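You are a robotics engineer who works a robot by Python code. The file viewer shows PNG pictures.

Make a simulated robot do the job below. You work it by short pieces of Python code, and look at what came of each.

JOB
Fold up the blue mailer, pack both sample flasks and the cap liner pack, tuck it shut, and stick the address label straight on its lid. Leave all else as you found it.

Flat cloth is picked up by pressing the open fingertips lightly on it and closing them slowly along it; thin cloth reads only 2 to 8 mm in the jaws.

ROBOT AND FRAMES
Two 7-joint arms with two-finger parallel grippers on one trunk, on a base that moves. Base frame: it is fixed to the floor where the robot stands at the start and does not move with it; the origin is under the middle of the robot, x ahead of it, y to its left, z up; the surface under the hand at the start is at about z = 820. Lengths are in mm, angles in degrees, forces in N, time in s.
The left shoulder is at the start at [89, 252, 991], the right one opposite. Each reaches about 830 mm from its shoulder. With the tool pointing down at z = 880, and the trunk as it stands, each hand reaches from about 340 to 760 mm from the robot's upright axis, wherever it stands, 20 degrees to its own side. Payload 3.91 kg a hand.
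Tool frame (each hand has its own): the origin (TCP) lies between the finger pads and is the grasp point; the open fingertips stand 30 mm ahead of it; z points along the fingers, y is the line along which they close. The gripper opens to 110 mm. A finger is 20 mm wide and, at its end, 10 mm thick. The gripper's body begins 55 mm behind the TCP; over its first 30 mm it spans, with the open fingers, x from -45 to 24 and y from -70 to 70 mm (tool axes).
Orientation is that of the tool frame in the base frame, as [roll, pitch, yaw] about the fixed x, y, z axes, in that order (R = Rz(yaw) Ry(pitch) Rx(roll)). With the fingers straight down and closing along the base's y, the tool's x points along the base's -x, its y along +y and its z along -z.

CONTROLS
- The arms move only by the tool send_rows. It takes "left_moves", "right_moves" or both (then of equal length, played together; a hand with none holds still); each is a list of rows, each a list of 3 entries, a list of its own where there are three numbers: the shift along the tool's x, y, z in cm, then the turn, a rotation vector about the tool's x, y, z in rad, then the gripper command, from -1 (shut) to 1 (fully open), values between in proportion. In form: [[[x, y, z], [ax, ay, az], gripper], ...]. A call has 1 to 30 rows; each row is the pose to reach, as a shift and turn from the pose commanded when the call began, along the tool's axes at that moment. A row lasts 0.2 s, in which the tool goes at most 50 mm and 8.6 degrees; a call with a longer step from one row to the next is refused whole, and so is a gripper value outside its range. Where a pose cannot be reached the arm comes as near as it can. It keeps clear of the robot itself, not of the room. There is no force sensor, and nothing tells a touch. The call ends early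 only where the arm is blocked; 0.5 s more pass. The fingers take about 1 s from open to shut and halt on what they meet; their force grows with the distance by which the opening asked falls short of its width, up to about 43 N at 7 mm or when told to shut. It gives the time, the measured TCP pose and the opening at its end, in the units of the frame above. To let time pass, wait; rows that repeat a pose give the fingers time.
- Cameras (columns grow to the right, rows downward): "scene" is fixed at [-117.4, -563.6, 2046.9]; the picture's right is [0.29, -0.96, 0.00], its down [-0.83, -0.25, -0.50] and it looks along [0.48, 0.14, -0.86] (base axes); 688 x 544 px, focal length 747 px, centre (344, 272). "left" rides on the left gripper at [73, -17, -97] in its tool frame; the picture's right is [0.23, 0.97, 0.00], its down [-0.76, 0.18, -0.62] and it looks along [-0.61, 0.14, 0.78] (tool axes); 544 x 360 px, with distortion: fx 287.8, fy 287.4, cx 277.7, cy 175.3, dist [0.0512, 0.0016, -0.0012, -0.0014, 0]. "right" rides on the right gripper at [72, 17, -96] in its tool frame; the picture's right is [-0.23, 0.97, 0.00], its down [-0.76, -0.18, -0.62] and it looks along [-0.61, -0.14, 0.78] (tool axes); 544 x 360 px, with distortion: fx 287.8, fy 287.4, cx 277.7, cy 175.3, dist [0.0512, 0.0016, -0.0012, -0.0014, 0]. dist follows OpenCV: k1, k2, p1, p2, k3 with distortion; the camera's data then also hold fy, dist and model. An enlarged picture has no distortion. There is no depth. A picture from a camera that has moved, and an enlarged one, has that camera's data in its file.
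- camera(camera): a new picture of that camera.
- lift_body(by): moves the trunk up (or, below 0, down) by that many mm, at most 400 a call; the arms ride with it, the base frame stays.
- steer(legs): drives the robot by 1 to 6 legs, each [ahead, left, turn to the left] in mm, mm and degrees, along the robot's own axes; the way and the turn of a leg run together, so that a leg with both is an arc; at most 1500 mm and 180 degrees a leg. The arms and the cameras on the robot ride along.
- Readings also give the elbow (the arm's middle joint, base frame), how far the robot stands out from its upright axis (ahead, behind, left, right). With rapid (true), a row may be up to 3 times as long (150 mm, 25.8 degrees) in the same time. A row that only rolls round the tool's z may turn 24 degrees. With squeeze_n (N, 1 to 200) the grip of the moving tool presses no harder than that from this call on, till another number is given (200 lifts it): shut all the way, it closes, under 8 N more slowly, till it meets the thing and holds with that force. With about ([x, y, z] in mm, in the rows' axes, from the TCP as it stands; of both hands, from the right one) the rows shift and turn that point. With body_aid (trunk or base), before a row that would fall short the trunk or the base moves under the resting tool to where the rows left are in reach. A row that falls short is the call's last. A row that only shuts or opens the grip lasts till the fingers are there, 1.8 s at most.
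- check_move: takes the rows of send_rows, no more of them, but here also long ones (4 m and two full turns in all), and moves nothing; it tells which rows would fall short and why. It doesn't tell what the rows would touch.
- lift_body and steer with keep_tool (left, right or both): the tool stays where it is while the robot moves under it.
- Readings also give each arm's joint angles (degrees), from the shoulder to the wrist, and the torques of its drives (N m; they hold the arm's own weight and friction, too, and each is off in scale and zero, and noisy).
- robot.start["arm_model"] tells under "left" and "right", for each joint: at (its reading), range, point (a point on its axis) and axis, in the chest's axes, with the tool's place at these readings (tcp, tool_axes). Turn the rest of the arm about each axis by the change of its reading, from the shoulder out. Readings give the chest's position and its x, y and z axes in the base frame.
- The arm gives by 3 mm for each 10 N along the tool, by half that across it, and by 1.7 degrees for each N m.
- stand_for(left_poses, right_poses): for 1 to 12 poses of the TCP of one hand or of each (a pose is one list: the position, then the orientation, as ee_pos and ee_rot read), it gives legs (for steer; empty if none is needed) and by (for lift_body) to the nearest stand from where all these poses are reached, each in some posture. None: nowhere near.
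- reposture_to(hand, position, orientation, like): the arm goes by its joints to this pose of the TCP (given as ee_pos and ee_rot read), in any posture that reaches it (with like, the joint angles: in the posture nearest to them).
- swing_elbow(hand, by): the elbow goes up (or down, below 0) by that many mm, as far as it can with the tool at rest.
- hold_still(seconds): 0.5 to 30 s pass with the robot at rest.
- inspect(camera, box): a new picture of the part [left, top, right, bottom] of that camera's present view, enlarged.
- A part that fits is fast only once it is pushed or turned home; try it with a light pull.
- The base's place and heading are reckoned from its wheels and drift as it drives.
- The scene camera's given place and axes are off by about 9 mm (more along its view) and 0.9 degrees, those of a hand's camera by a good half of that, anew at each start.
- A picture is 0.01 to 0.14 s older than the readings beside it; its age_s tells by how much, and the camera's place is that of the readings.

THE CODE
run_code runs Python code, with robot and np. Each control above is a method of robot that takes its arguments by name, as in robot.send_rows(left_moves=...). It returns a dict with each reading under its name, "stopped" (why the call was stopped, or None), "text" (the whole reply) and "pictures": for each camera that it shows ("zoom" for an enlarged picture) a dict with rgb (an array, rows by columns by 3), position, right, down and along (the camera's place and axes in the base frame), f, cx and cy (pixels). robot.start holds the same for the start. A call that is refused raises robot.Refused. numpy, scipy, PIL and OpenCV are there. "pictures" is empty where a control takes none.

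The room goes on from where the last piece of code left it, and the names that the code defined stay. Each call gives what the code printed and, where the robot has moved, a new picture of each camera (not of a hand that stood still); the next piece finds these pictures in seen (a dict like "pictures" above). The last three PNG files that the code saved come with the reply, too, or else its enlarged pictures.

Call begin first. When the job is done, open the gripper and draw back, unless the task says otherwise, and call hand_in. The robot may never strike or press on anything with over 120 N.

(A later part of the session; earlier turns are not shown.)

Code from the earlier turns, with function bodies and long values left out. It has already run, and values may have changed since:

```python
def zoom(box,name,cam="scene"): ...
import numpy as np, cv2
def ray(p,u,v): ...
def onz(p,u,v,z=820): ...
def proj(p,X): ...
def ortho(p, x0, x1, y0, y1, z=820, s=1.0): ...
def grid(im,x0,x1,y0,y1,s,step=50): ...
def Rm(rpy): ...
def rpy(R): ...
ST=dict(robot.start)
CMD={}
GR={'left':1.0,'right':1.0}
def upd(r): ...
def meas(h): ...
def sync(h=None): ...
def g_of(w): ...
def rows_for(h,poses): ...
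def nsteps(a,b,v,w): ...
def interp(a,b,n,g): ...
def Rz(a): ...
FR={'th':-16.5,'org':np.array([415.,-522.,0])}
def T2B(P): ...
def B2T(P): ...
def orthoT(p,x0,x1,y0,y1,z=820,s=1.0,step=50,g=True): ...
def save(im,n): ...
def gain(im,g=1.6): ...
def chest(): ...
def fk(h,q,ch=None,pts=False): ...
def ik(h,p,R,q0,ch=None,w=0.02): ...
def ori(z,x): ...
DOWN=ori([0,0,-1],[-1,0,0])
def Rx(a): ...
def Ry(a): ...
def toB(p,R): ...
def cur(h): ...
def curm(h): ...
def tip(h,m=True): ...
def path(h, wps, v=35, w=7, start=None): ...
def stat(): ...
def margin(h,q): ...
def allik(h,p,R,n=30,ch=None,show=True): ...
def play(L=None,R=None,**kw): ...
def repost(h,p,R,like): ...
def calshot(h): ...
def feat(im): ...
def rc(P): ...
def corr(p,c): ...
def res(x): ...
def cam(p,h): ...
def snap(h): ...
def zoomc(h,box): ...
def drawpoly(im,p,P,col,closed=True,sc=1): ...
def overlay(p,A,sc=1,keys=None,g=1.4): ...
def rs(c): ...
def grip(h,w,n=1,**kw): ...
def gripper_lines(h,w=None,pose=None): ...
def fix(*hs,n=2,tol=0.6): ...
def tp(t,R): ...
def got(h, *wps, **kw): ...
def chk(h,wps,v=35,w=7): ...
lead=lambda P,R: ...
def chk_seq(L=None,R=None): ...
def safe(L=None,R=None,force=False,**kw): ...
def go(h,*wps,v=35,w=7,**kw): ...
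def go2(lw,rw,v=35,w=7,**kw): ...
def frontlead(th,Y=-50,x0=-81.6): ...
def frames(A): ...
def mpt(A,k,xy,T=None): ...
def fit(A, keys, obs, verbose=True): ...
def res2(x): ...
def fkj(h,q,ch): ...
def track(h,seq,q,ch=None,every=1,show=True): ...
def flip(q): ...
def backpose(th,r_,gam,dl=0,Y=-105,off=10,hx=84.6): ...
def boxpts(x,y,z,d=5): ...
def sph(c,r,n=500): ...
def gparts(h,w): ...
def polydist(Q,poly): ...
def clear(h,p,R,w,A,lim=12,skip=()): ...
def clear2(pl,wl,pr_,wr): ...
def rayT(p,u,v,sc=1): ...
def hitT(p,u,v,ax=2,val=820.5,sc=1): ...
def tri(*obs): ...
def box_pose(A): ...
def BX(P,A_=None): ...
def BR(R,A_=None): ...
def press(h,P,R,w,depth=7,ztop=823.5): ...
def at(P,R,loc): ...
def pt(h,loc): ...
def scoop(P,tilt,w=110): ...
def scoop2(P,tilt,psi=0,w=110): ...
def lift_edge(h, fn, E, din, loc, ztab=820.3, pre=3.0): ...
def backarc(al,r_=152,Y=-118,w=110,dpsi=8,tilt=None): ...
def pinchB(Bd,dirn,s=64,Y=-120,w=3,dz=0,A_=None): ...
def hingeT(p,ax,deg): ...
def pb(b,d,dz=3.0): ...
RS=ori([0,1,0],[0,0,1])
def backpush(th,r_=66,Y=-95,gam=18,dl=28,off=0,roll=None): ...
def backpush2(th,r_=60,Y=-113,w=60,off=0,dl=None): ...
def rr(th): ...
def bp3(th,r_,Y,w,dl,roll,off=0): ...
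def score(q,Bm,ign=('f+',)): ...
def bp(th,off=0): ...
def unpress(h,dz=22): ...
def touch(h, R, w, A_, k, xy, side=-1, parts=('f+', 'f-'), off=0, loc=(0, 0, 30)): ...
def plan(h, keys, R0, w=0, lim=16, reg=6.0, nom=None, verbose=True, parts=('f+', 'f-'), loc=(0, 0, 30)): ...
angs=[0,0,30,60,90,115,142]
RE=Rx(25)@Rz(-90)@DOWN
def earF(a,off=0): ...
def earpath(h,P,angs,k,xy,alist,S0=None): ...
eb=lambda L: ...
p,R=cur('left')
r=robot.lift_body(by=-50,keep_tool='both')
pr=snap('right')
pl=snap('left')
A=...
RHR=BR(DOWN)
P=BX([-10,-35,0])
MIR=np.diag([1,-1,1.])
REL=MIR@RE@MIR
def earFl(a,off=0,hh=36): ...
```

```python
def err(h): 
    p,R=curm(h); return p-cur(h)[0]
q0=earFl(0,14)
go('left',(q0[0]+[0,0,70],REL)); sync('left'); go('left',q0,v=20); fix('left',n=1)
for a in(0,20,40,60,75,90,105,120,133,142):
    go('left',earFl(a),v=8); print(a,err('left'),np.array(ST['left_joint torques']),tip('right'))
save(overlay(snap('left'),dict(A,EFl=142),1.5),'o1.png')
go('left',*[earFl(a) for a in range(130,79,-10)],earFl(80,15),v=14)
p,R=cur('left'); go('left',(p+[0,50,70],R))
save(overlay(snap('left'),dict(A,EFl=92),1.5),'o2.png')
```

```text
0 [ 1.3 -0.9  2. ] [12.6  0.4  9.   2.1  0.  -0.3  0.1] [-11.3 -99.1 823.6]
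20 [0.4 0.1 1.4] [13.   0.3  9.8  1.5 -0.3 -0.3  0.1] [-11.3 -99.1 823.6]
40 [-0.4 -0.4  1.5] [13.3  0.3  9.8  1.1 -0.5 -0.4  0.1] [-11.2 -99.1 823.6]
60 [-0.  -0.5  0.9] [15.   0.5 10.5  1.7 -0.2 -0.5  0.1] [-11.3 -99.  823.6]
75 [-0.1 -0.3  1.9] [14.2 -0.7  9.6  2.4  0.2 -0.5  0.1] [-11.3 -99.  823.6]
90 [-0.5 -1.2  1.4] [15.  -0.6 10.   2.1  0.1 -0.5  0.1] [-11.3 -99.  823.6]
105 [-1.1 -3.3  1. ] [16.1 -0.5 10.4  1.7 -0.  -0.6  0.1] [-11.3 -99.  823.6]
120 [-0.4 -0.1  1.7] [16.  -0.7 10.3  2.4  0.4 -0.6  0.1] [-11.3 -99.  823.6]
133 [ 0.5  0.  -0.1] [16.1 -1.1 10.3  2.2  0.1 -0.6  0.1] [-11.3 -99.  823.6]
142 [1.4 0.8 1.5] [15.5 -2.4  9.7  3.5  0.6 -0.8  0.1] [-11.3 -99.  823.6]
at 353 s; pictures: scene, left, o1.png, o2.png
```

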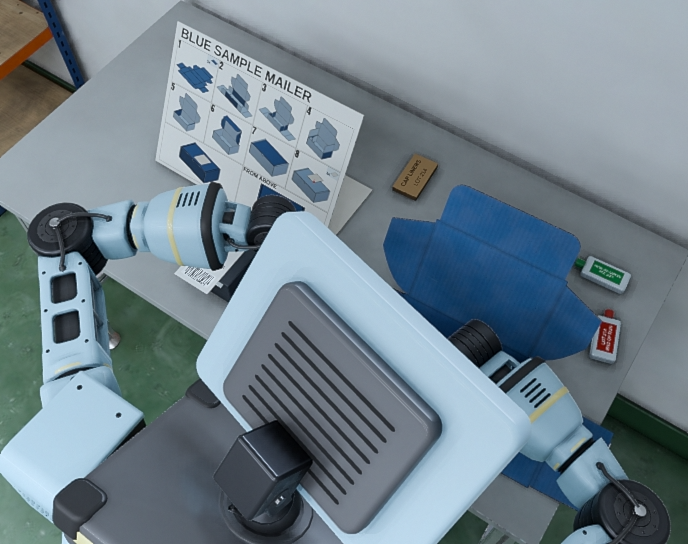

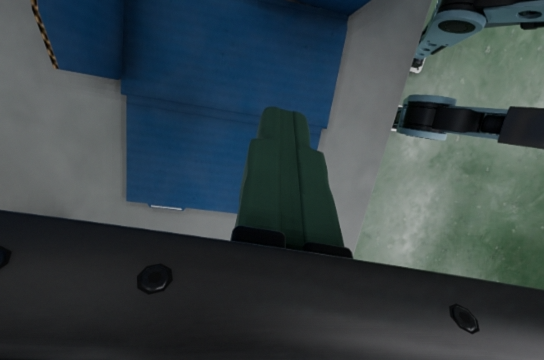

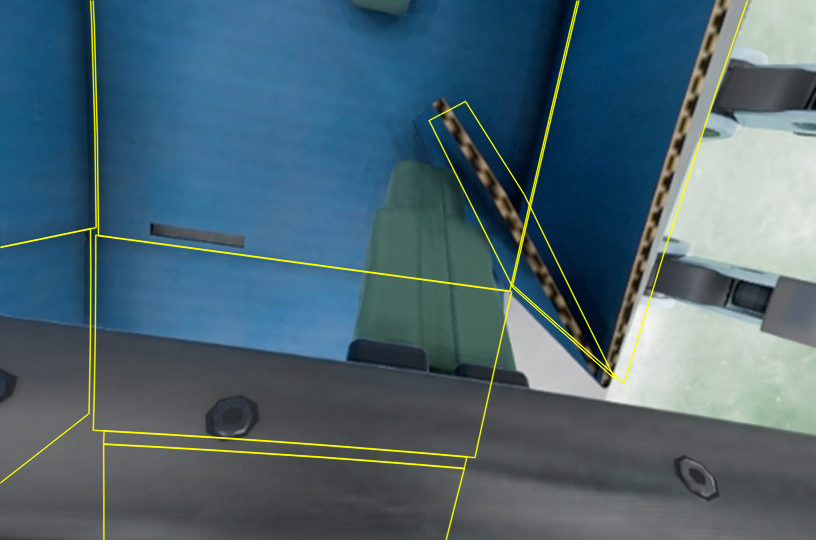

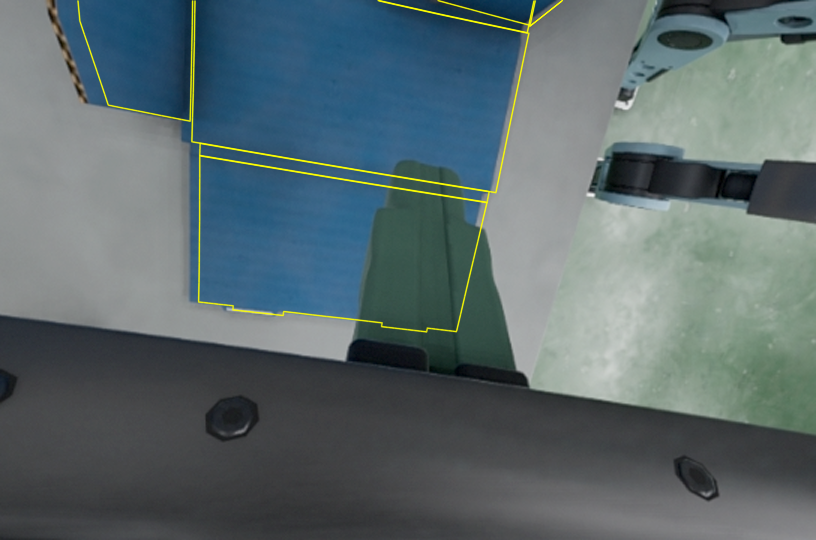

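```python
pl=snap('left')
A=fit(dict(A,EFl=94),['x','y','yaw','B'],[(pl,1.5,[(191,302,'Il',(75.5,296.5,1.5)),(182,143,'Sl',(82.5,209,1.5)),(85,102,'EBl',(146,199)),(489,192,'Sl',(-82.5,209,1.5))])])
xyl=(81.6+36,122.5+62)
keysB=[(dict(A,EBl=a,B=A['B'] if a==0 else 88),'EBl',xyl,12 if i==0 else 0) for i,a in enumerate(angs)]
PBl=plan('left',keysB,Rx(-45)@Rz(90)@DOWN)
ebl=lambda L:[earpath('left',PBl[1:],angs[1:],'EBl',xyl,[(a,o)],dict(A,B=np.interp(a,[0,30],[A['B'],88])))[0] for a,o in L]
q0=ebl([(0,14)])[0]; pre=(q0[0]+[-10,50,45],q0[1],0); print(clear('left',pre[0],pre[1],0,A,30),clear('left',q0[0],q0[1],0,A,30))
print([clear2(q,0,curm('right'),110) for q in ebl([(a,0) for a in(90,120,142)])])
print(chk_seq(L=path('left',[pre,q0]+ebl([(a,0) for a in range(0,143,10)]))))
```

```text
{'x': 2.8, 'y': -61.0, 'yaw': 2.9, 'B': 83.1} res [-0.6  0.9  0.2 -1.6 -0.1  0.7  0.7 -0.1]
0 z [0.13, -0.69, -0.71] x [-0.09, -0.72, 0.68] tip [113.7 129.3 854.1] {}
1 z [0.07, -0.7, -0.71] x [-0.05, -0.71, 0.7] tip [ 99.8 128.6 855.7] {}
2 z [0.03, -0.7, -0.71] x [-0.02, -0.71, 0.7] tip [ 58.1 125.5 859.1] {}
3 z [0.02, -0.71, -0.71] x [-0.01, -0.71, 0.71] tip [ 30.3 105.4 860.1] {}
4 z [0.06, -0.73, -0.68] x [0.01, -0.69, 0.73] tip [ 17.1  71.2 860.6] {}
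5 z [0.03, -0.85, -0.53] x [0.15, -0.52, 0.84] tip [ 19.6  46.1 860.6] {}
6 z [0.13, -0.89, -0.43] x [0.22, -0.4, 0.89] tip [ 33.5  22.  860.2] {}
{'body:card': 15} {'f+:table': 26, 'f+:EBl': 13, 'f-:table': 27, 'f-:EBl': 27, 'body:card': 18, 'cam:Dl': 3}
[95, 68, 56]
every row is in reach
at 353 s; pictures: scene
```

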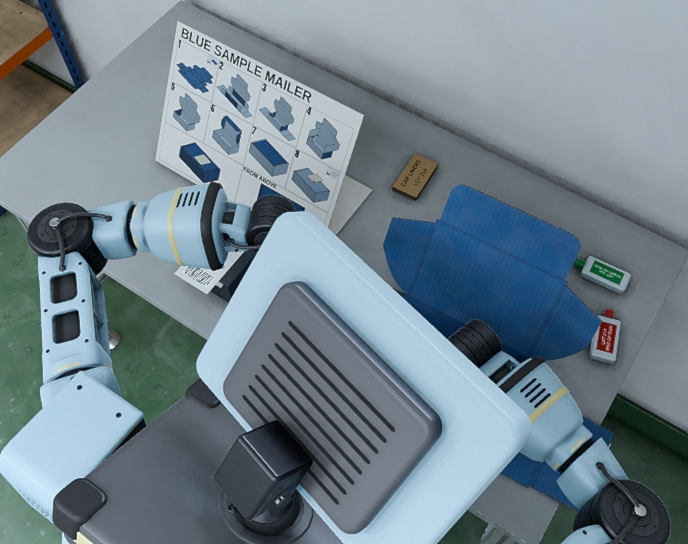

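```python
def audit(h,wps,S,w=None,lim=15,ign=(),v=15,start=None):
    worst={}
    for p,R,g in path(h,wps,v,7,start=start):
        for k,val in clear(h,B2T(p),Rz(FR['th']).T@R,(g+1)*55 if w is None else w,S,lim).items():
            if not any(i in k for i in ign): worst[k]=min(worst.get(k,99),val)
    return worst
q0=ebl([(0,10)])[0]
ap=[(q0[0]+[-90,45,75],q0[1],0),(q0[0]+[-25,38,45],q0[1],0),(q0[0]+[0,36,28],q0[1],0),q0]
wv=audit('left',ap,A,lim=25); print(wv)
if min([v for k,v in wv.items() if 'card' in k or 'disp' in k]+[99])>10 and min(v for k,v in wv.items() if k[0]=='f')>4:
    go('left',ap[0]); sync('left'); go('left',*ap[1:],v=15)
    for a in(0,20,40,60,75,90,105,120,133,142):
        go('left',*ebl([(a,0)]),v=8); print(a,err('left'),np.array(ST['left_joint torques']),tip('right'))
    save(overlay(snap('left'),dict(A,EBl=142,B=88),1.5),'o1.png')
    go('left',*ebl([(a,0) for a in range(130,79,-10)]+[(80,15)]),v=14)
    RSL=MIR@RS@MIR
    p,R=cur('left'); go('left',(p+[-10,50,60],R),([-10,130,1010],Rx(20)@RSL,110)); 
    pl=snap('left'); save(overlay(pl,dict(A,EBl=92),2),'o2.png')
```

```text
{'f+:EBl': 10, 'f-:EBl': 23, 'body:card': 10, 'cam:Dl': 6}
at 353 s; pictures: none, as the robot has not moved
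```

```python
ap=[(q0[0]+[-90,40,75],q0[1],0),(q0[0]+[-30,30,48],q0[1],0),(q0[0]+[-2,28,30],q0[1],0),q0]
wv=audit('left',ap,A,lim=25); print(wv)
if min([v for k,v in wv.items() if 'card' in k or 'disp' in k]+[99])>13 and min(v for k,v in wv.items() if k[0]=='f')>4:
    go('left',ap[0]); sync('left'); go('left',*ap[1:],v=15)
    for a in(0,20,40,60,75,90,105,120,133,142):
        go('left',*ebl([(a,0)]),v=8); print(a,err('left'),np.array(ST['left_joint torques']),tip('right'))
    save(overlay(snap('left'),dict(A,EBl=142,B=88),1.5),'o1.png')
    go('left',*ebl([(a,0) for a in range(130,79,-10)]+[(80,15)]),v=14)
    RSL=MIR@RS@MIR
    p,R=cur('left'); go('left',(p+[-10,50,60],R),([-10,130,1010],Rx(20)@RSL,110)); 
    pl=snap('left'); save(overlay(pl,dict(A,EBl=92),2),'o2.png')
```

```text
{'f+:EBl': 10, 'f-:EBl': 18, 'body:card': 17, 'cam:Dl': 6}
0 [-0.1  2.3 -1.2] [17.8  0.8  9.8  2.2  0.7 -0.3  0.1] [-11.2 -99.  823.6]
20 [ 0.4  1.  -3.7] [17.3  1.2 10.2  2.5  1.  -0.1  0. ] [-11.2 -99.  823.6]
40 [-0.8  2.2 -1.2] [16.2  0.8 10.   2.6  0.9  0.  -0. ] [-11.2 -99.  823.6]
60 [ 1.1  2.3 -0.6] [15.2  1.4  9.9  3.3  0.8 -0.2  0.1] [-11.2 -99.  823.6]
75 [-0.8  1.1 -2.3] [15.8  0.4 10.3  2.2  0.6 -0.4  0. ] [-11.2 -99.  823.6]
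90 [ 2.1 -0.3 -3. ] [15.8  0.5 10.   3.2  0.4 -0.5  0.1] [-11.2 -99.  823.6]
105 [ 0.8  2.3 -3.1] [15.3  1.1  9.8  3.8  0.6 -0.5  0.1] [-11.1 -99.  823.6]
120 [ 2.1  2.  -1.3] [15.3  1.1 10.3  4.3  0.9 -0.4 -0. ] [-11.2 -99.  823.6]
133 [ 0.6  2.5 -1.5] [15.8  0.5  9.6  4.   0.5 -0.4  0.1] [-11.2 -99.  823.6]
142 [ 1.9  2.4 -2.9] [15.1  0.4  9.6  3.9  0.5 -0.4 -0. ] [-11.1 -99.  823.6]
at 369 s; pictures: scene, left, o1.png, o2.png
```

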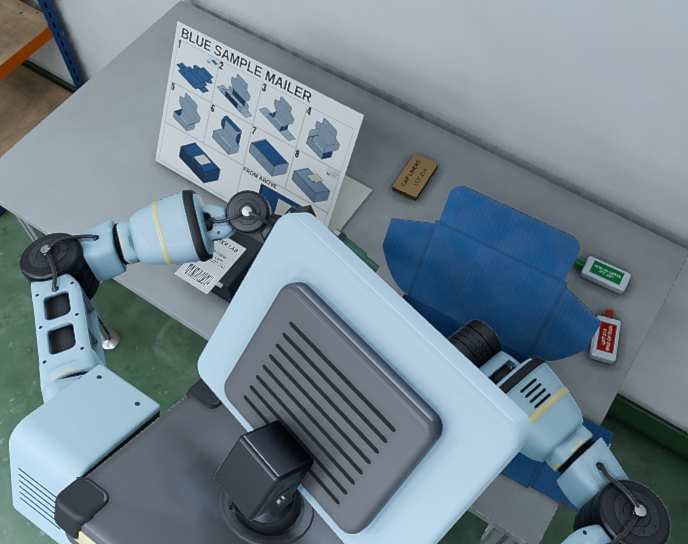

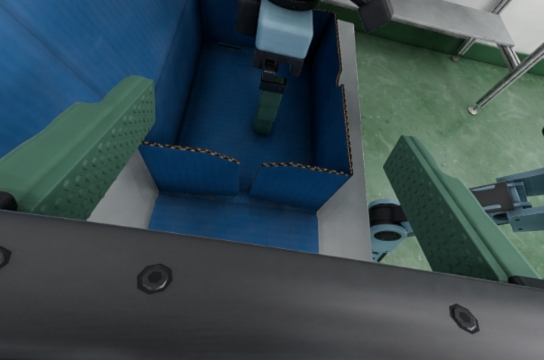

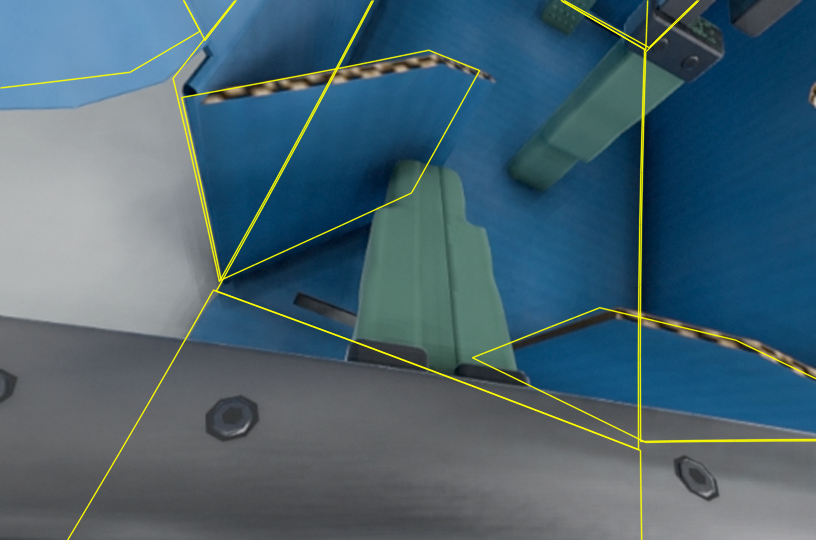

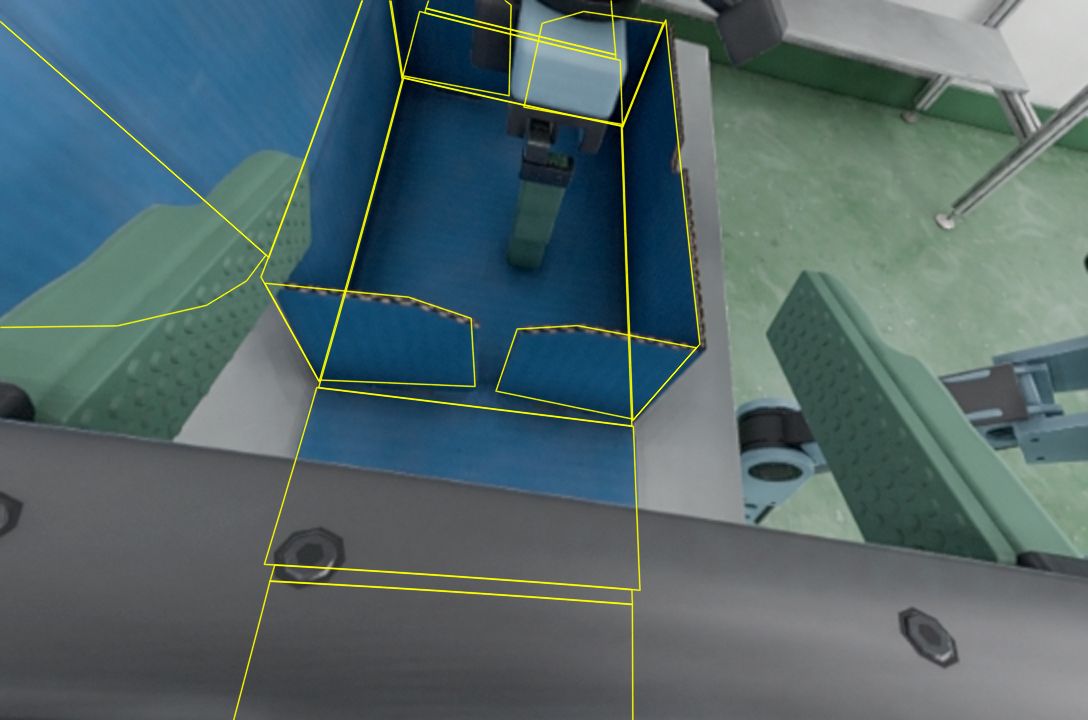

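```python
A=fit(dict(A,EBl=91),['x','y','yaw','F','B','EFl','EBl'],[(pl,2,[(704,346,'F',(-164.4,122.5)),(517,329,'EFl',(-146,199)),(479,325,'EBl',(146,199)),(278,287,'EBl',(162,122.5)),(636,418,'bot',(-81.6,125.6,1.5)),(675,26,'F',(-164.4,-122.5))])])
unpress('right',30); p,R=cur('right'); go('right',(p+[0,0,90],R),([-10,-330,980],Rx(25)@DOWN,0))
RHL=BR(DOWN); P=BX([-5,70,0]); print(clear('left',tp([P[0],P[1],823],RHL),RHL,50,A,25))
go('left',([-20,110,1010],Rx(-35)@Rz(40)@DOWN,50),([P[0],P[1],975],RHL)); sync('left')
press('left',P,RHL,50,11); stat()
def side(h,S,I,s,tilt,w=None,off=0,gap=0,X=0):
    sg=-1 if h=='right' else 1; n='r' if h=='right' else 'l'; St=dict(A); St['S'+n]=S; St['I'+n]=I
    R=BR(Rx(-sg*tilt)@DOWN); fi='f+' if h=='right' else 'f-'; ww=w if w is not None else 60
    for it in range(4 if w is None else 1):
        loc=(0,-sg*(ww/2+np.interp(I,[70,110],[7,2])),30)
        p=touch(h,R,ww,St,'I'+n,(X,sg*(215.3+s)),off=off,parts=(fi,),loc=loc)
        if w is None:
            o=p+R@np.array([0,sg*ww/2,30]); d=sg*(BR(np.eye(3)).T@(o-BX([0,0,0])))[1]
            ww=float(np.clip(ww+(128.3+gap-d)/np.cos(np.radians(tilt)),8,108))
    return (p,R,ww),St
KA=[(0,0,66,45,0,10),(0,0,66,45,0),(10,9,64,45,0),(25,22,60,45,0),(45,38,57,45,0),(70,40,55,45,0),(88,42,55,45,0)]
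KB=[(90,45,55,45,None,0,8),(90,65,55,36,None,0,5),(90,90,55,22,None,0,2),(90,115,57,10,None,0,1),(90,140,60,0,None,0,0),(90,160,62,0,None),(90,180,64,0,None)]
for k in KA+KB:
    q,St=side('right',*k); print(k[:2],'w%.0f'%q[2],q[0],clear('right',q[0],q[1],q[2],St,10),clear2(curm('left'),50,q,q[2]))
wps=[side('right',*k)[0] for k in KA+KB]; print(chk_seq(R=path('right',[(wps[0][0]+[0,-30,60],wps[0][1])]+wps)))
```

```text
{'x': 0.4, 'y': -61.2, 'yaw': 2.3, 'F': 88.1, 'B': 85.5, 'EFl': 93.6, 'EBl': 91.2} res [-0.3 -0.2  3.7  0.6  0.9  0.1 -0.1 -4.6 -1.7  8.1 -3.4 -4.2]
{'f+:table': 2, 'f+:bot': 0, 'f+:EFl': 6, 'f+:EBl': 10, 'f+:Sl': 19, 'f-:table': 2, 'f-:bot': 0, 'body:EFl': 6, 'body:EBl': 9}
left tcp [ -7.9   7.7 853.3] tip [ -7.7   7.7 823.3] err [-0.5 -0.9 10.8] aerr [ 0.  -0.3  0.2] w 50.0 q [ 110.7   17.   -95.4   92.   -97.1   82.7 -101.8]
right tcp [  -8.7 -327.   977.7] tip [  -8.6 -314.4  950.5] err [ 1.3  3.  -2.3] aerr [-0.1 -0.1  0.1] w 0.1 q [ 100.8   64.1  -64.6  103.   -75.1   86.1 -141.8]
(0, 0) w0 [  12.8 -368.4  802.4] {'f+:Ir': 6} 297
(0, 0) w0 [  12.8 -368.4  812.4] {'f+:Ir': 0} 296
(10, 9) w0 [  12.7 -365.7  863.3] {'f+:Ir': 0, 'f-:Ir': 9} 282
(25, 22) w0 [  11.6 -338.   918.2] {'f+:Ir': 0, 'f-:Ir': 10} 248
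(45, 38) w0 [   9.5 -285.8  959.4] {'f+:Ir': 0, 'f-:Ir': 8} 196
(70, 40) w0 [   7.1 -225.6  976.2] {'f+:Ir': 0, 'f-:Ir': 4} 135
(88, 42) w0 [   5.2 -180.1  971.7] {'f+:Ir': 0, 'f-:Ir': 1} 90
(90, 45) w65 [   5.9 -195.8  945.5] {'f+:Ir': 0, 'f-:Sr': 9, 'f-:Mr': 10} 83
(90, 65) w67 [   5.4 -185.1  938.1] {'f+:Ir': 0, 'f-:Sr': 6} 71
(90, 90) w65 [   4.9 -172.6  928.1] {'f+:Ir': 0, 'f-:Sr': 3, 'f-:Mr': 9} 60
(90, 115) w61 [   4.6 -165.6  912. ] {'f+:Ir': 0, 'f-:Sr': 2, 'f-:Mr': 7} 45
(90, 140) w48 [   4.6 -165.4  894.4] {'f+:Ir': 0, 'f-:Sr': 1, 'f-:Mr': 1, 'f-:Ir': 8} 33
(90, 160) w32 [   5.  -173.5  880.1] {'f+:Ir': 0, 'f-:Sr': 1, 'f-:Mr': 2, 'f-:Ir': 8} 42
(90, 180) w11 [   5.4 -183.9  871.9] {'f+:EFr': -1, 'f+:EBr': -1, 'f+:Sr': 7, 'f+:Mr': 1, 'f+:Ir': 0, 'f-:Sr': 1, 'f-:Mr': 1, 'f-:Ir': 8} 52
right hand would fall short: row 6, 7 (row 6: joint 7 at its end (1 is at the shoulder); short by 33.0 mm and 1.0 degrees; another posture of the arm reaches the last pose; with body_aid the robot looks for a place from which the rows are in reach)
at 381 s; pictures: scene, right, left
```

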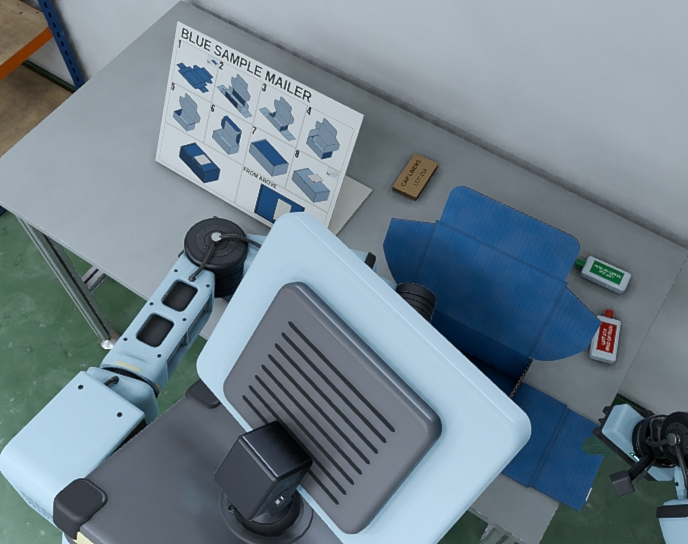

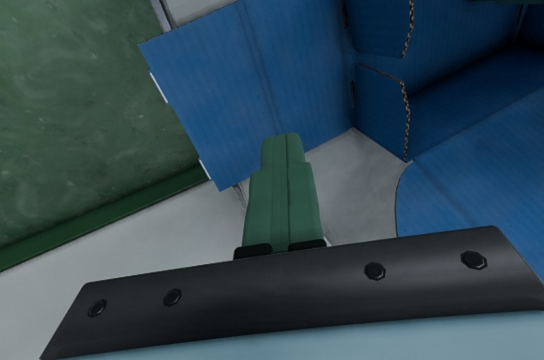

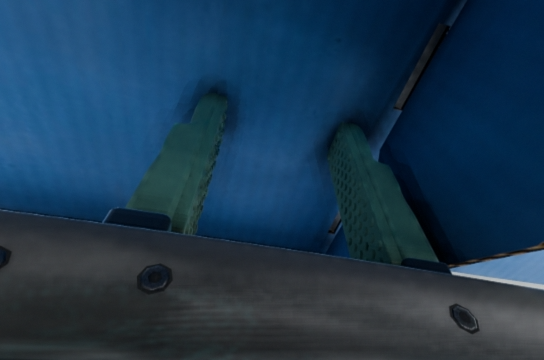

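```python
def side(h,S,I,s,tilt,w=None,off=0,gap=0,X=0,roll=0):
    sg=-1 if h=='right' else 1; n='r' if h=='right' else 'l'; St=dict(A); St['S'+n]=S; St['I'+n]=I
    R=BR(Rx(-sg*tilt)@Rz(sg*roll)@DOWN); fi='f+' if h=='right' else 'f-'; ww=w if w is not None else 60
    for it in range(4 if w is None else 1):
        loc=(0,-sg*(ww/2+np.interp(I,[70,110],[7,2])),30)
        p=touch(h,R,ww,St,'I'+n,(X,sg*(215.3+s)),off=off,parts=(fi,) if ww>0 else('f+','f-'),loc=loc)
        if w is None:
            o=p+R@np.array([0,sg*ww/2,30]); d=sg*(BR(np.eye(3)).T@(o-BX([0,0,0])))[1]
            ww=float(np.clip(ww+(128.3+gap-d)/np.cos(np.radians(tilt)),8,108))
    return (p,R,ww),St
rl=[25,25,25,18,8,0,0]
WA=[side('right',*k,roll=r_) for k,r_ in zip(KA,rl)]
q0=WA[0][0]; ap=[(q0[0]+[0,-35,70],q0[1],0),(q0[0]+[0,-30,0],q0[1],0),q0]
print(audit('right',ap,A), [np.round(q[0]+30*q[1][:,2]) for q,_ in WA[:3]])
print(chk_seq(R=path('right',ap+[q for q,_ in WA]+[side('right',*k)[0] for k in KB])))
go('right',ap[0]); sync('right'); go('right',*ap[1:],v=20); 
go('right',*[q for q,_ in WA[1:4]],v=12); stat()
save(overlay(snap('right'),WA[3][1],1.5),'o1.png')
go('right',*[q for q,_ in WA[4:6]],v=14); stat()
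save(overlay(snap('right'),WA[5][1],1.5),'o2.png')
```

```text
{'f+:Ir': 6} [array([   9., -347.,  777.]), array([   9., -347.,  787.]), array([   9., -347.,  834.])]
every row is in reach
left tcp [ -7.9   7.7 853.3] tip [ -7.7   7.7 823.3] err [-0.5 -0.9 10.8] aerr [ 0.  -0.4  0.2] w 50.0 q [ 111.1   17.1  -95.2   92.4  -97.    83.  -101.6]
right tcp [  12.2 -339.3  917.1] tip [  11.5 -318.2  895.9] err [2.7 0.6 0.7] aerr [-0.1 -0.1 -0.3] w 0.1 q [  90.4   64.2  -64.9   89.1  -58.4   75.5 -147.4]
left tcp [ -7.9   7.7 853.3] tip [ -7.7   7.7 823.3] err [-0.5 -0.9 10.8] aerr [ 0.  -0.4  0.2] w 50.0 q [ 110.9   17.1  -95.3   92.3  -97.1   82.9 -101.6]
right tcp [  10.  -226.4  975.1] tip [   9.2 -205.1  954. ] err [ 3.  -0.8 -1.1] aerr [ 0.2 -0.1 -0.1] w 0.1 q [  96.4   55.6  -63.7   99.9  -64.8   72.  -144.3]
at 390 s; pictures: scene, right, o1.png, o2.png
```

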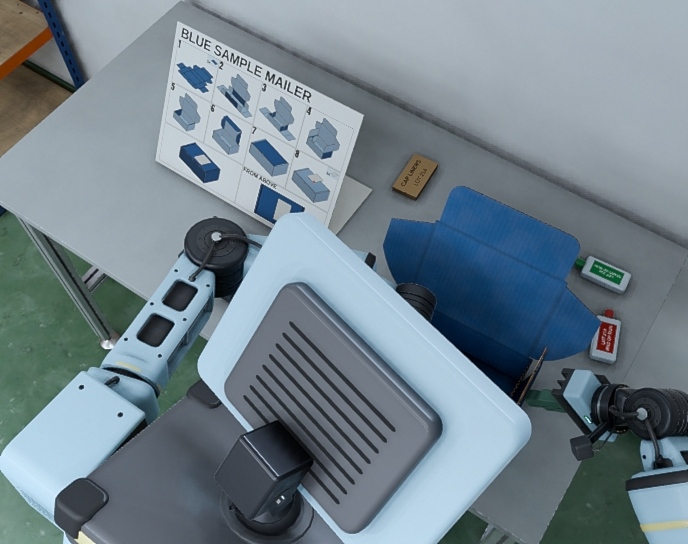

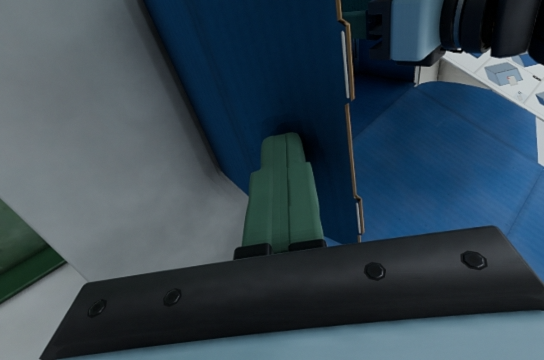

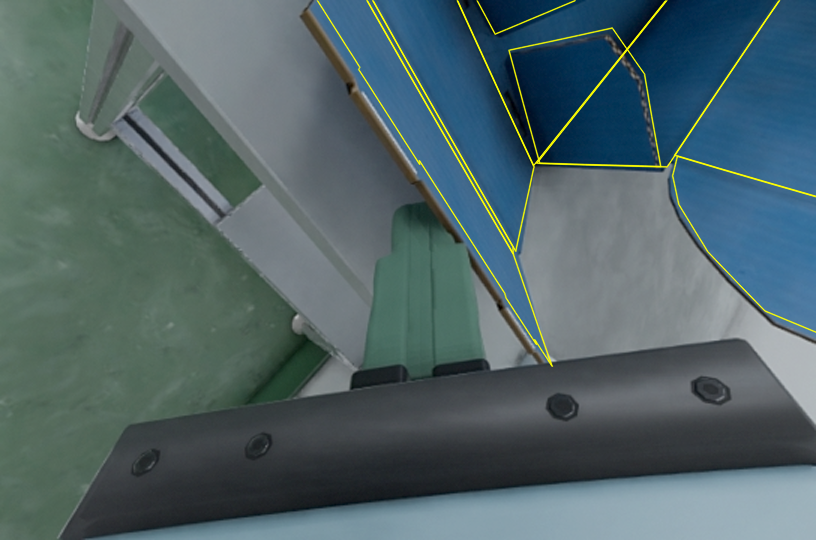

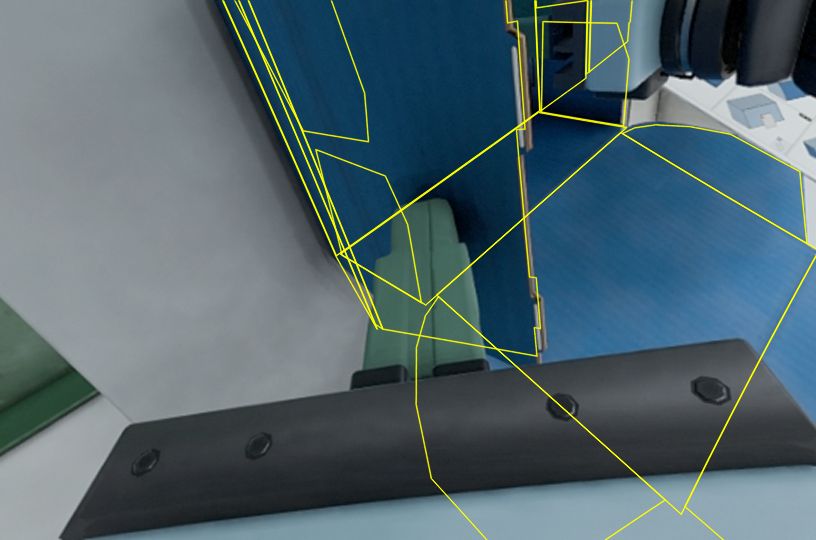

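```python
def pathw(h,wps,v=10,w=5,dw=7):
    a=CMD[h]; g=GR[h]; out=[]
    for wp in wps:
        b=toB(wp[0],wp[1]); g2=g_of(wp[2]); n=max(nsteps(a,b,v,w),int(np.ceil(abs(g2-g)*55/dw)))
        out+=[(p,R,g+(g2-g)*(i+1)/n) for i,(p,R,_) in enumerate(interp(a,b,n,g2))]; a=b; g=g2
    return out
def gow(h,*wps,v=10,w=5,dw=7,**kw): return safe(**{'L' if h=='left' else 'R':pathw(h,wps,v,w,dw)},**kw)
go('right',WA[6][0],v=10); stat()
WB=[side('right',*k) for k in KB]
gow('right',WB[0][0],squeeze_n=20); save(overlay(snap('right'),WB[0][1],1.5),'o1.png')
gow('right',WB[1][0],WB[2][0]); stat(); save(overlay(snap('right'),WB[2][1],1.5),'o2.png'); save(overlay(snap('left'),WB[2][1],1.5),'o3.png')
```

```text
left tcp [ -7.9   7.7 853.3] tip [ -7.7   7.7 823.3] err [-0.5 -0.9 10.8] aerr [ 0.  -0.3  0.2] w 50.0 q [ 110.9   17.1  -95.3   92.3  -97.1   82.9 -101.6]
right tcp [  10.  -182.2  971.4] tip [   9.1 -161.   950.1] err [ 4.7 -2.1 -0.3] aerr [-0.1 -0.  -0.1] w 0.1 q [  96.8   50.8  -64.9  101.6  -68.8   69.2 -138.3]
left tcp [ -7.9   7.7 853.3] tip [ -7.7   7.7 823.3] err [-0.5 -0.9 10.8] aerr [ 0.  -0.4  0.2] w 50.0 q [ 111.    17.1  -95.3   92.4  -97.1   82.9 -101.6]
right tcp [   9.7 -174.7  928.3] tip [   9.2 -163.4  900.5] err [ 4.8 -2.1  0.2] aerr [0.2 0.  0.3] w 64.3 q [ 104.4   43.7  -75.5  102.3  -85.6   78.9 -126. ]
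at 395 s; pictures: scene, right, o1.png, o2.png, o3.png
```

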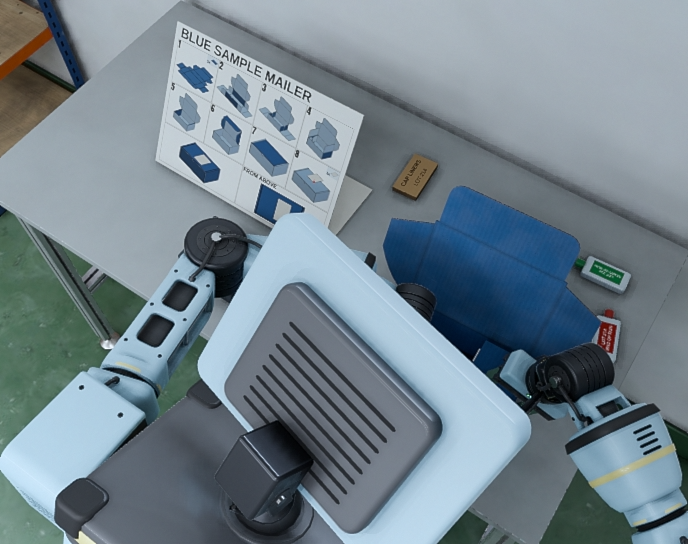

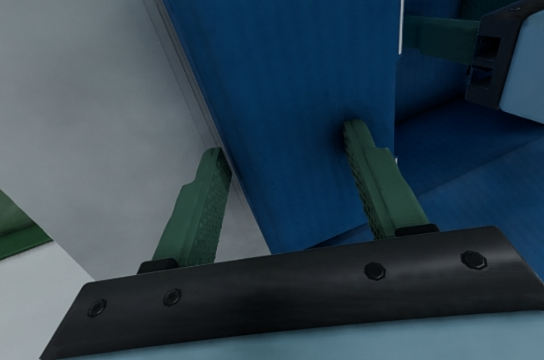

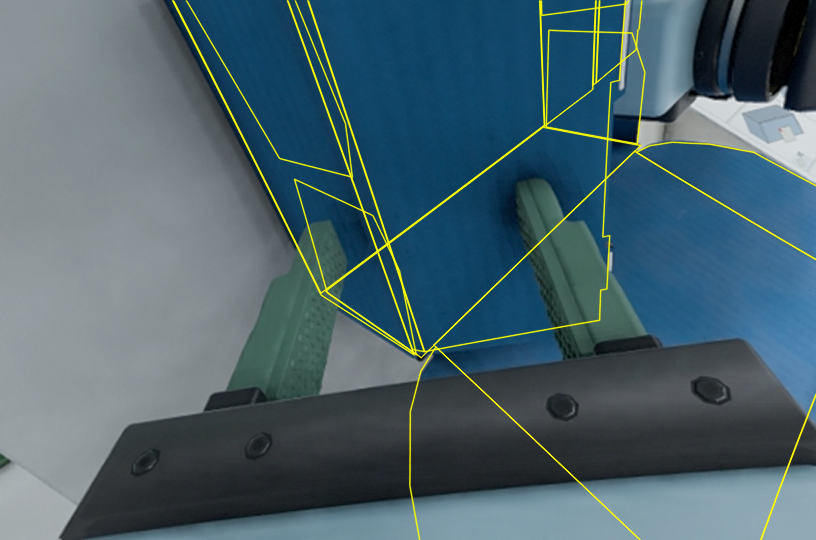

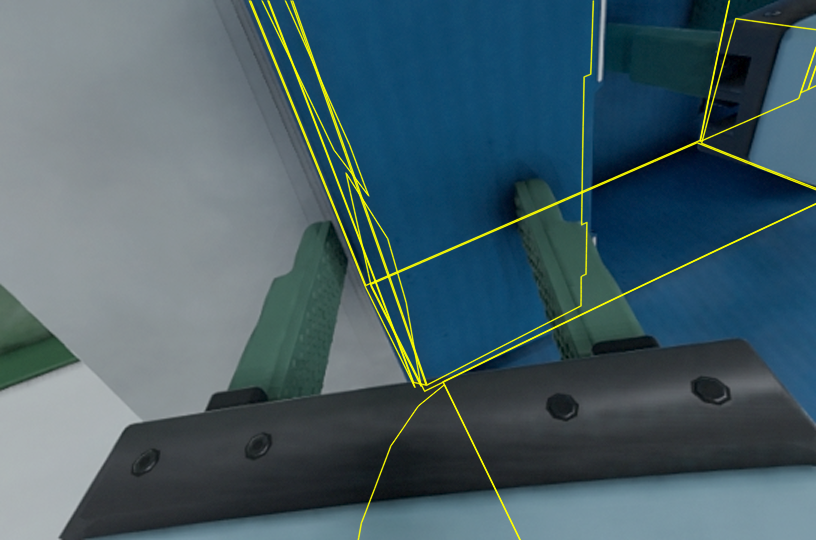

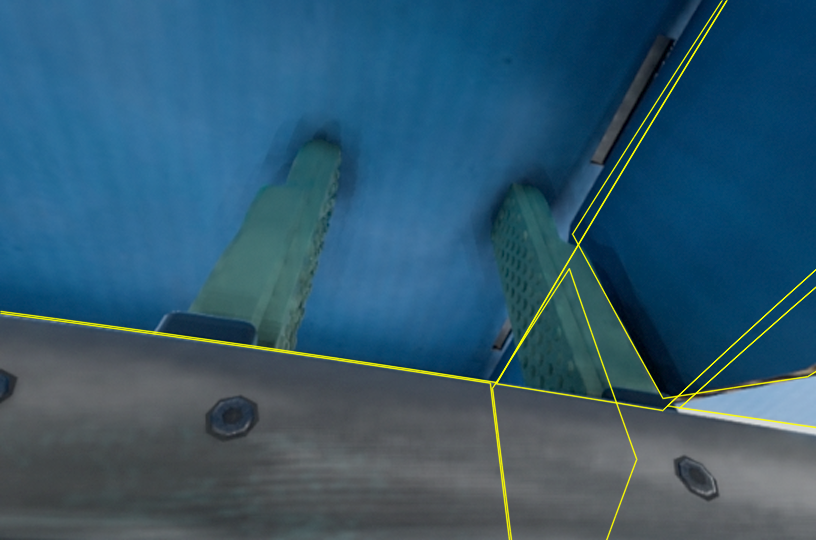

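```python
sync('right')
gow('right',WB[3][0],WB[4][0],v=7); stat(); print(np.array(ST['right_joint torques'])); save(overlay(snap('right'),WB[4][1],1.5,keys=['bot','Sr','Ir']),'o1.png')
gow('right',WB[5][0],v=5,dw=4); stat(); print(np.array(ST['right_joint torques'])); save(overlay(snap('right'),WB[5][1],1.5,keys=['bot','Sr','Ir']),'o2.png')
```

```text
left tcp [ -7.9   7.7 853.3] tip [ -7.7   7.7 823.3] err [-0.5 -0.9 10.8] aerr [ 0.  -0.4  0.2] w 50.0 q [ 111.    17.1  -95.3   92.3  -97.1   82.9 -101.6]
right tcp [   4.4 -165.5  896.5] tip [   4.4 -165.5  866.5] err [-0.2 -0.   2.1] aerr [-0.1 -0.  -0.5] w 47.9 q [ 109.2   33.6  -85.2  100.7  -97.1   91.5 -115. ]
[16.1 -1.   7.2  1.3  0.  -0.2  0.1]
left tcp [ -8.    7.6 853.3] tip [ -7.8   7.6 823.3] err [-0.6 -0.9 10.8] aerr [ 0.  -0.4  0.2] w 50.0 q [ 111.    17.1  -95.3   92.3  -97.1   82.9 -101.6]
right tcp [   4.5 -172.6  881.8] tip [   4.6 -172.8  851.8] err [-0.4  0.9  1.7] aerr [-0.4 -0.2 -0.1] w 31.9 q [ 107.8   34.5  -86.   100.6  -98.6   90.2 -116.2]
[14.9 -2.1  6.8  1.2 -0.  -0.9  0. ]
at 398 s; pictures: scene, right, o1.png, o2.png
```

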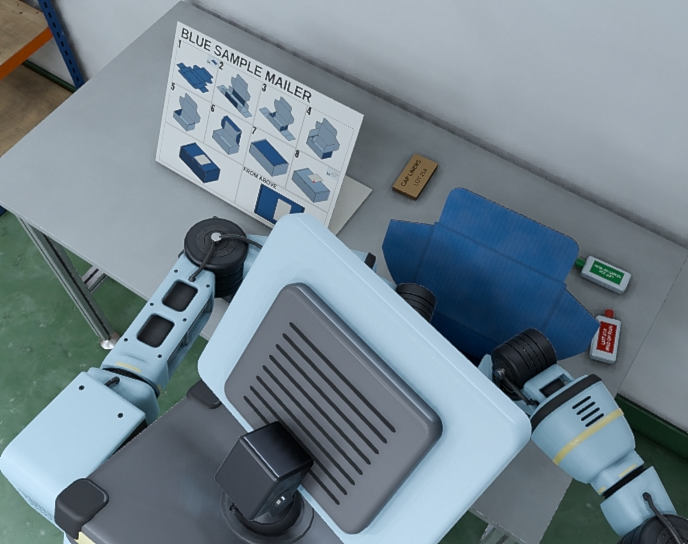

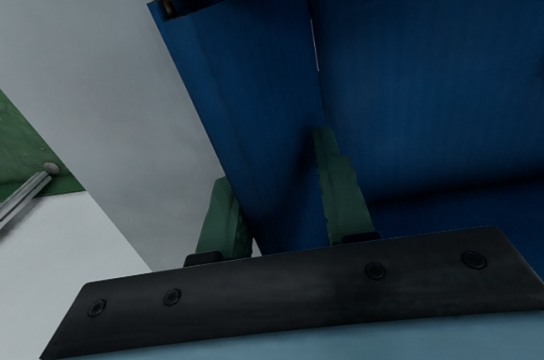

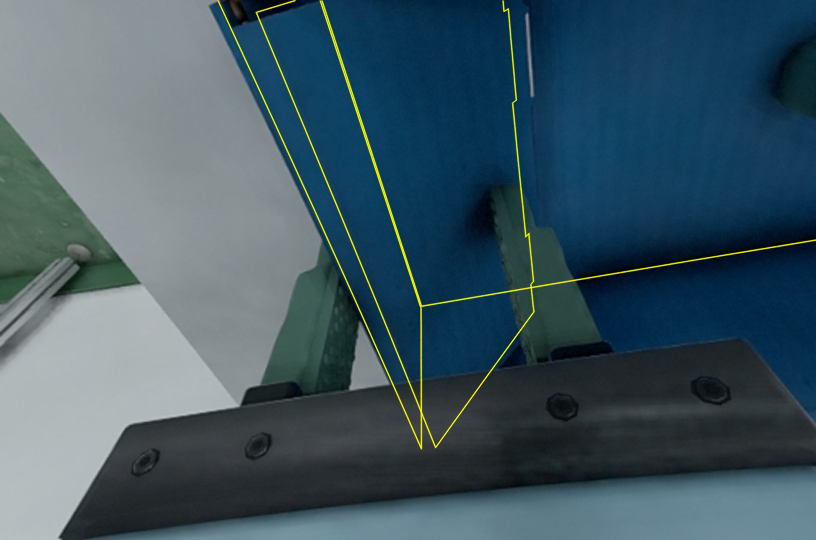

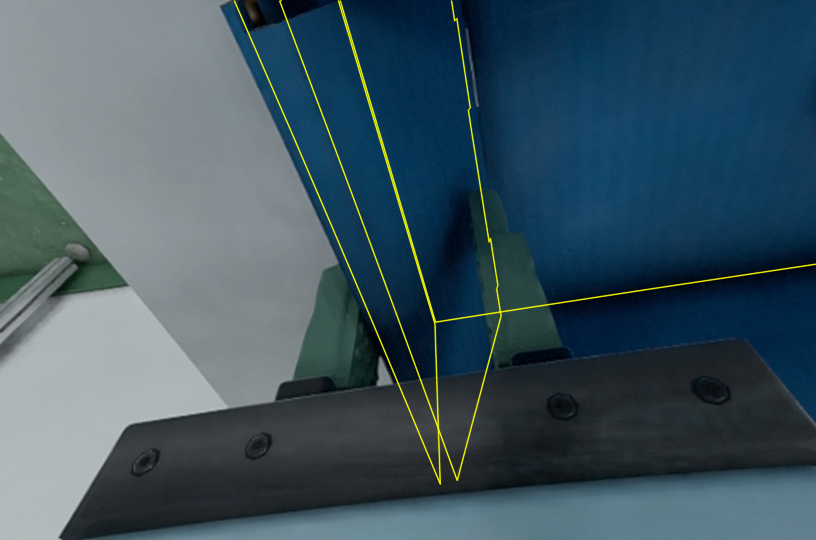

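```python
def pinchside(h,w,hh=22,X=0,dout=127.6):
    sg=-1 if h=='right' else 1; R=BR(DOWN); return (tp(BX([X,sg*(dout-max(w,10)/2),822.5+hh]),R),R,w)
for w_ in(26,20,15,10,4):
    gow('right',pinchside('right',w_),v=3,dw=4); grip('right',w_,2); print(w_,ST['right_grip_width'],err('right'),np.array(ST['right_joint torques']))
save(overlay(snap('right'),WB[6][1],1.5,keys=[],g=2),'o1.png')
```

```text
26 26.5 [-0.4 -1.1  5. ] [12.4 -2.1  5.5  1.9  0.3 -1.1  0.1]
20 24.2 [-0.4  0.6  4.8] [11.9 -0.2  4.2  1.6  0.4  0.3  0.2]
15 23.1 [-0.3  2.1  4.7] [12.4  1.9  3.4  1.  -0.1  1.3  0.1]
10 22.4 [0.2 3.1 4.6] [12.1  3.3  3.   0.4 -0.2  2.1 -0.1]
4 22.4 [0.2 3.1 4.6] [12.4  3.7  3.1  0.4 -0.2  2.  -0. ]
at 404 s; pictures: scene, right, o1.png
```

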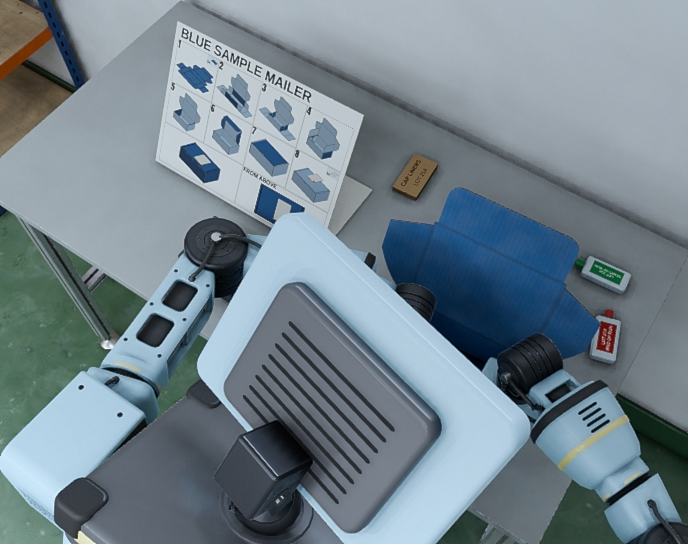

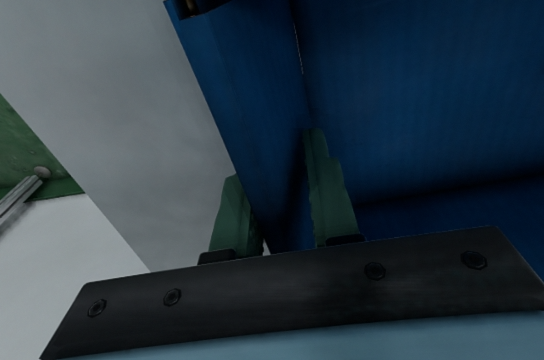

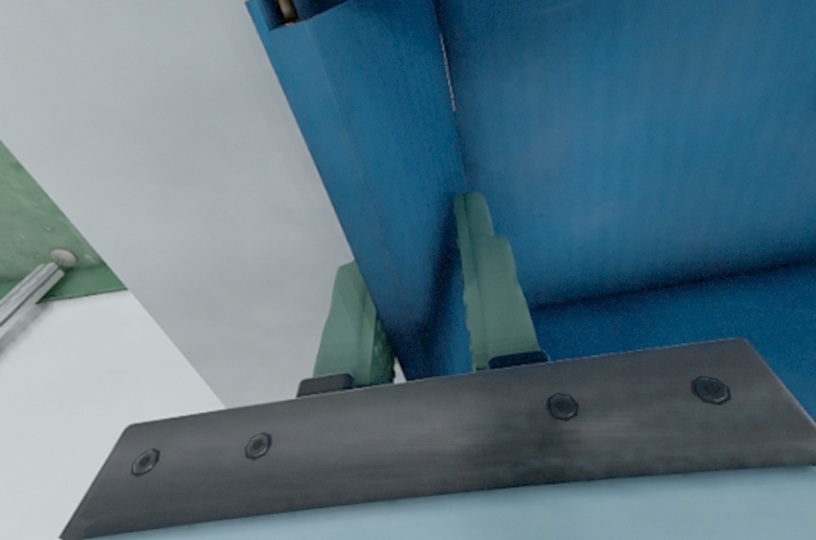

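```python
pzz=zoomc('right',[250,0,370,110]); save(gain(cv2.resize(pzz['rgb'],None,fx=1.6,fy=1.6),2.2),'o1.png')
p,R=cur('right')
go('right',(p+[0,2,6.5],R),v=2); print(ST['right_grip_width'],err('right'),np.array(ST['right_joint torques']))
R2=BR(Rx(5)@DOWN); t_=p+30*R[:,2]+[0,1,6.5]
go('right',(tp(t_,R2),R2),v=2,w=1.5); grip('right',4,2); print(ST['right_grip_width'],err('right'),np.array(ST['right_joint torques']))
pzz=zoomc('right',[250,0,370,110]); save(gain(cv2.resize(pzz['rgb'],None,fx=1.6,fy=1.6),2.2),'o2.png'); stat()
```

```text
20.4 [-1.1  2.3  0.8] [19.4  0.5  8.6  1.2 -0.2  0.9  0.1]
14.1 [ 0.1  1.2 -0.8] [17.4 -0.6  9.   2.   0.2 -0.6 -0. ]
left tcp [ -8.1   7.5 853.3] tip [ -7.9   7.4 823.3] err [-0.7 -1.1 10.8] aerr [-0.2 -0.3  0.1] w 50.0 q [ 110.9   17.1  -95.3   92.3  -97.1   82.8 -101.8]
right tcp [   5.6 -184.1  880.1] tip [   5.5 -181.6  850.2] err [ 0.1  1.2 -0.8] aerr [-0.3 -0.  -0.1] w 14.1 q [ 106.8   38.4  -85.1  101.6  -96.3   85.9 -119.4]
at 408 s; pictures: scene, right, o1.png, o2.png
```

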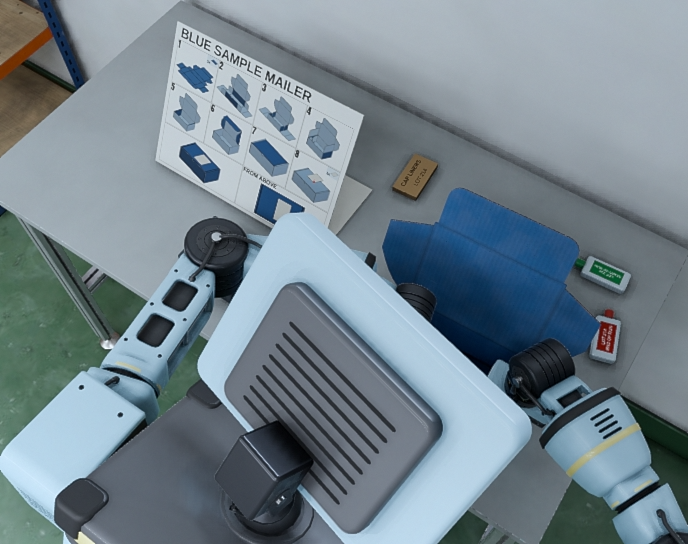

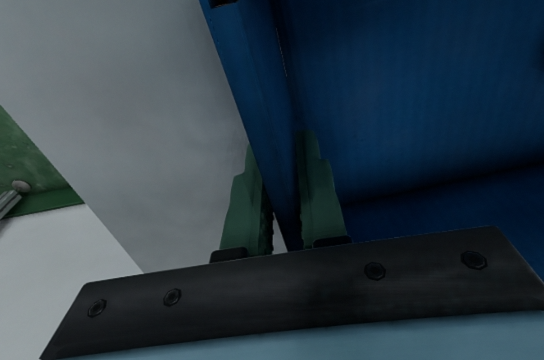

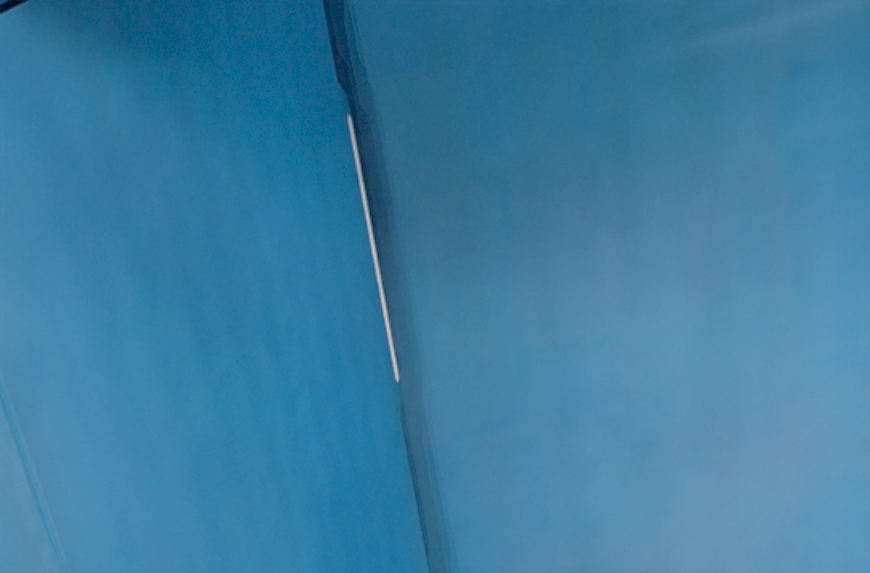

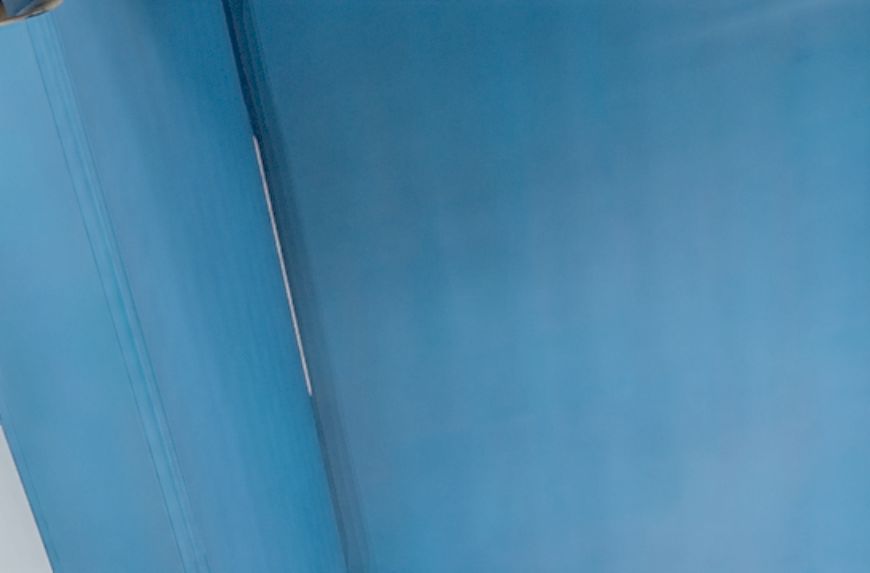

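```python
grip('right',0,4,squeeze_n=35); print(ST['right_grip_width'],err('right'),np.array(ST['right_joint torques']))
pzz=zoomc('right',[230,0,350,110]); save(gain(cv2.resize(pzz['rgb'],None,fx=1.6,fy=1.6),2.2),'o1.png')
```

```text
13.2 [ 0.2  0.9 -0.8] [17.3 -0.8  8.9  2.   0.1 -0.5  0. ]
at 409 s; pictures: scene, o1.png
```

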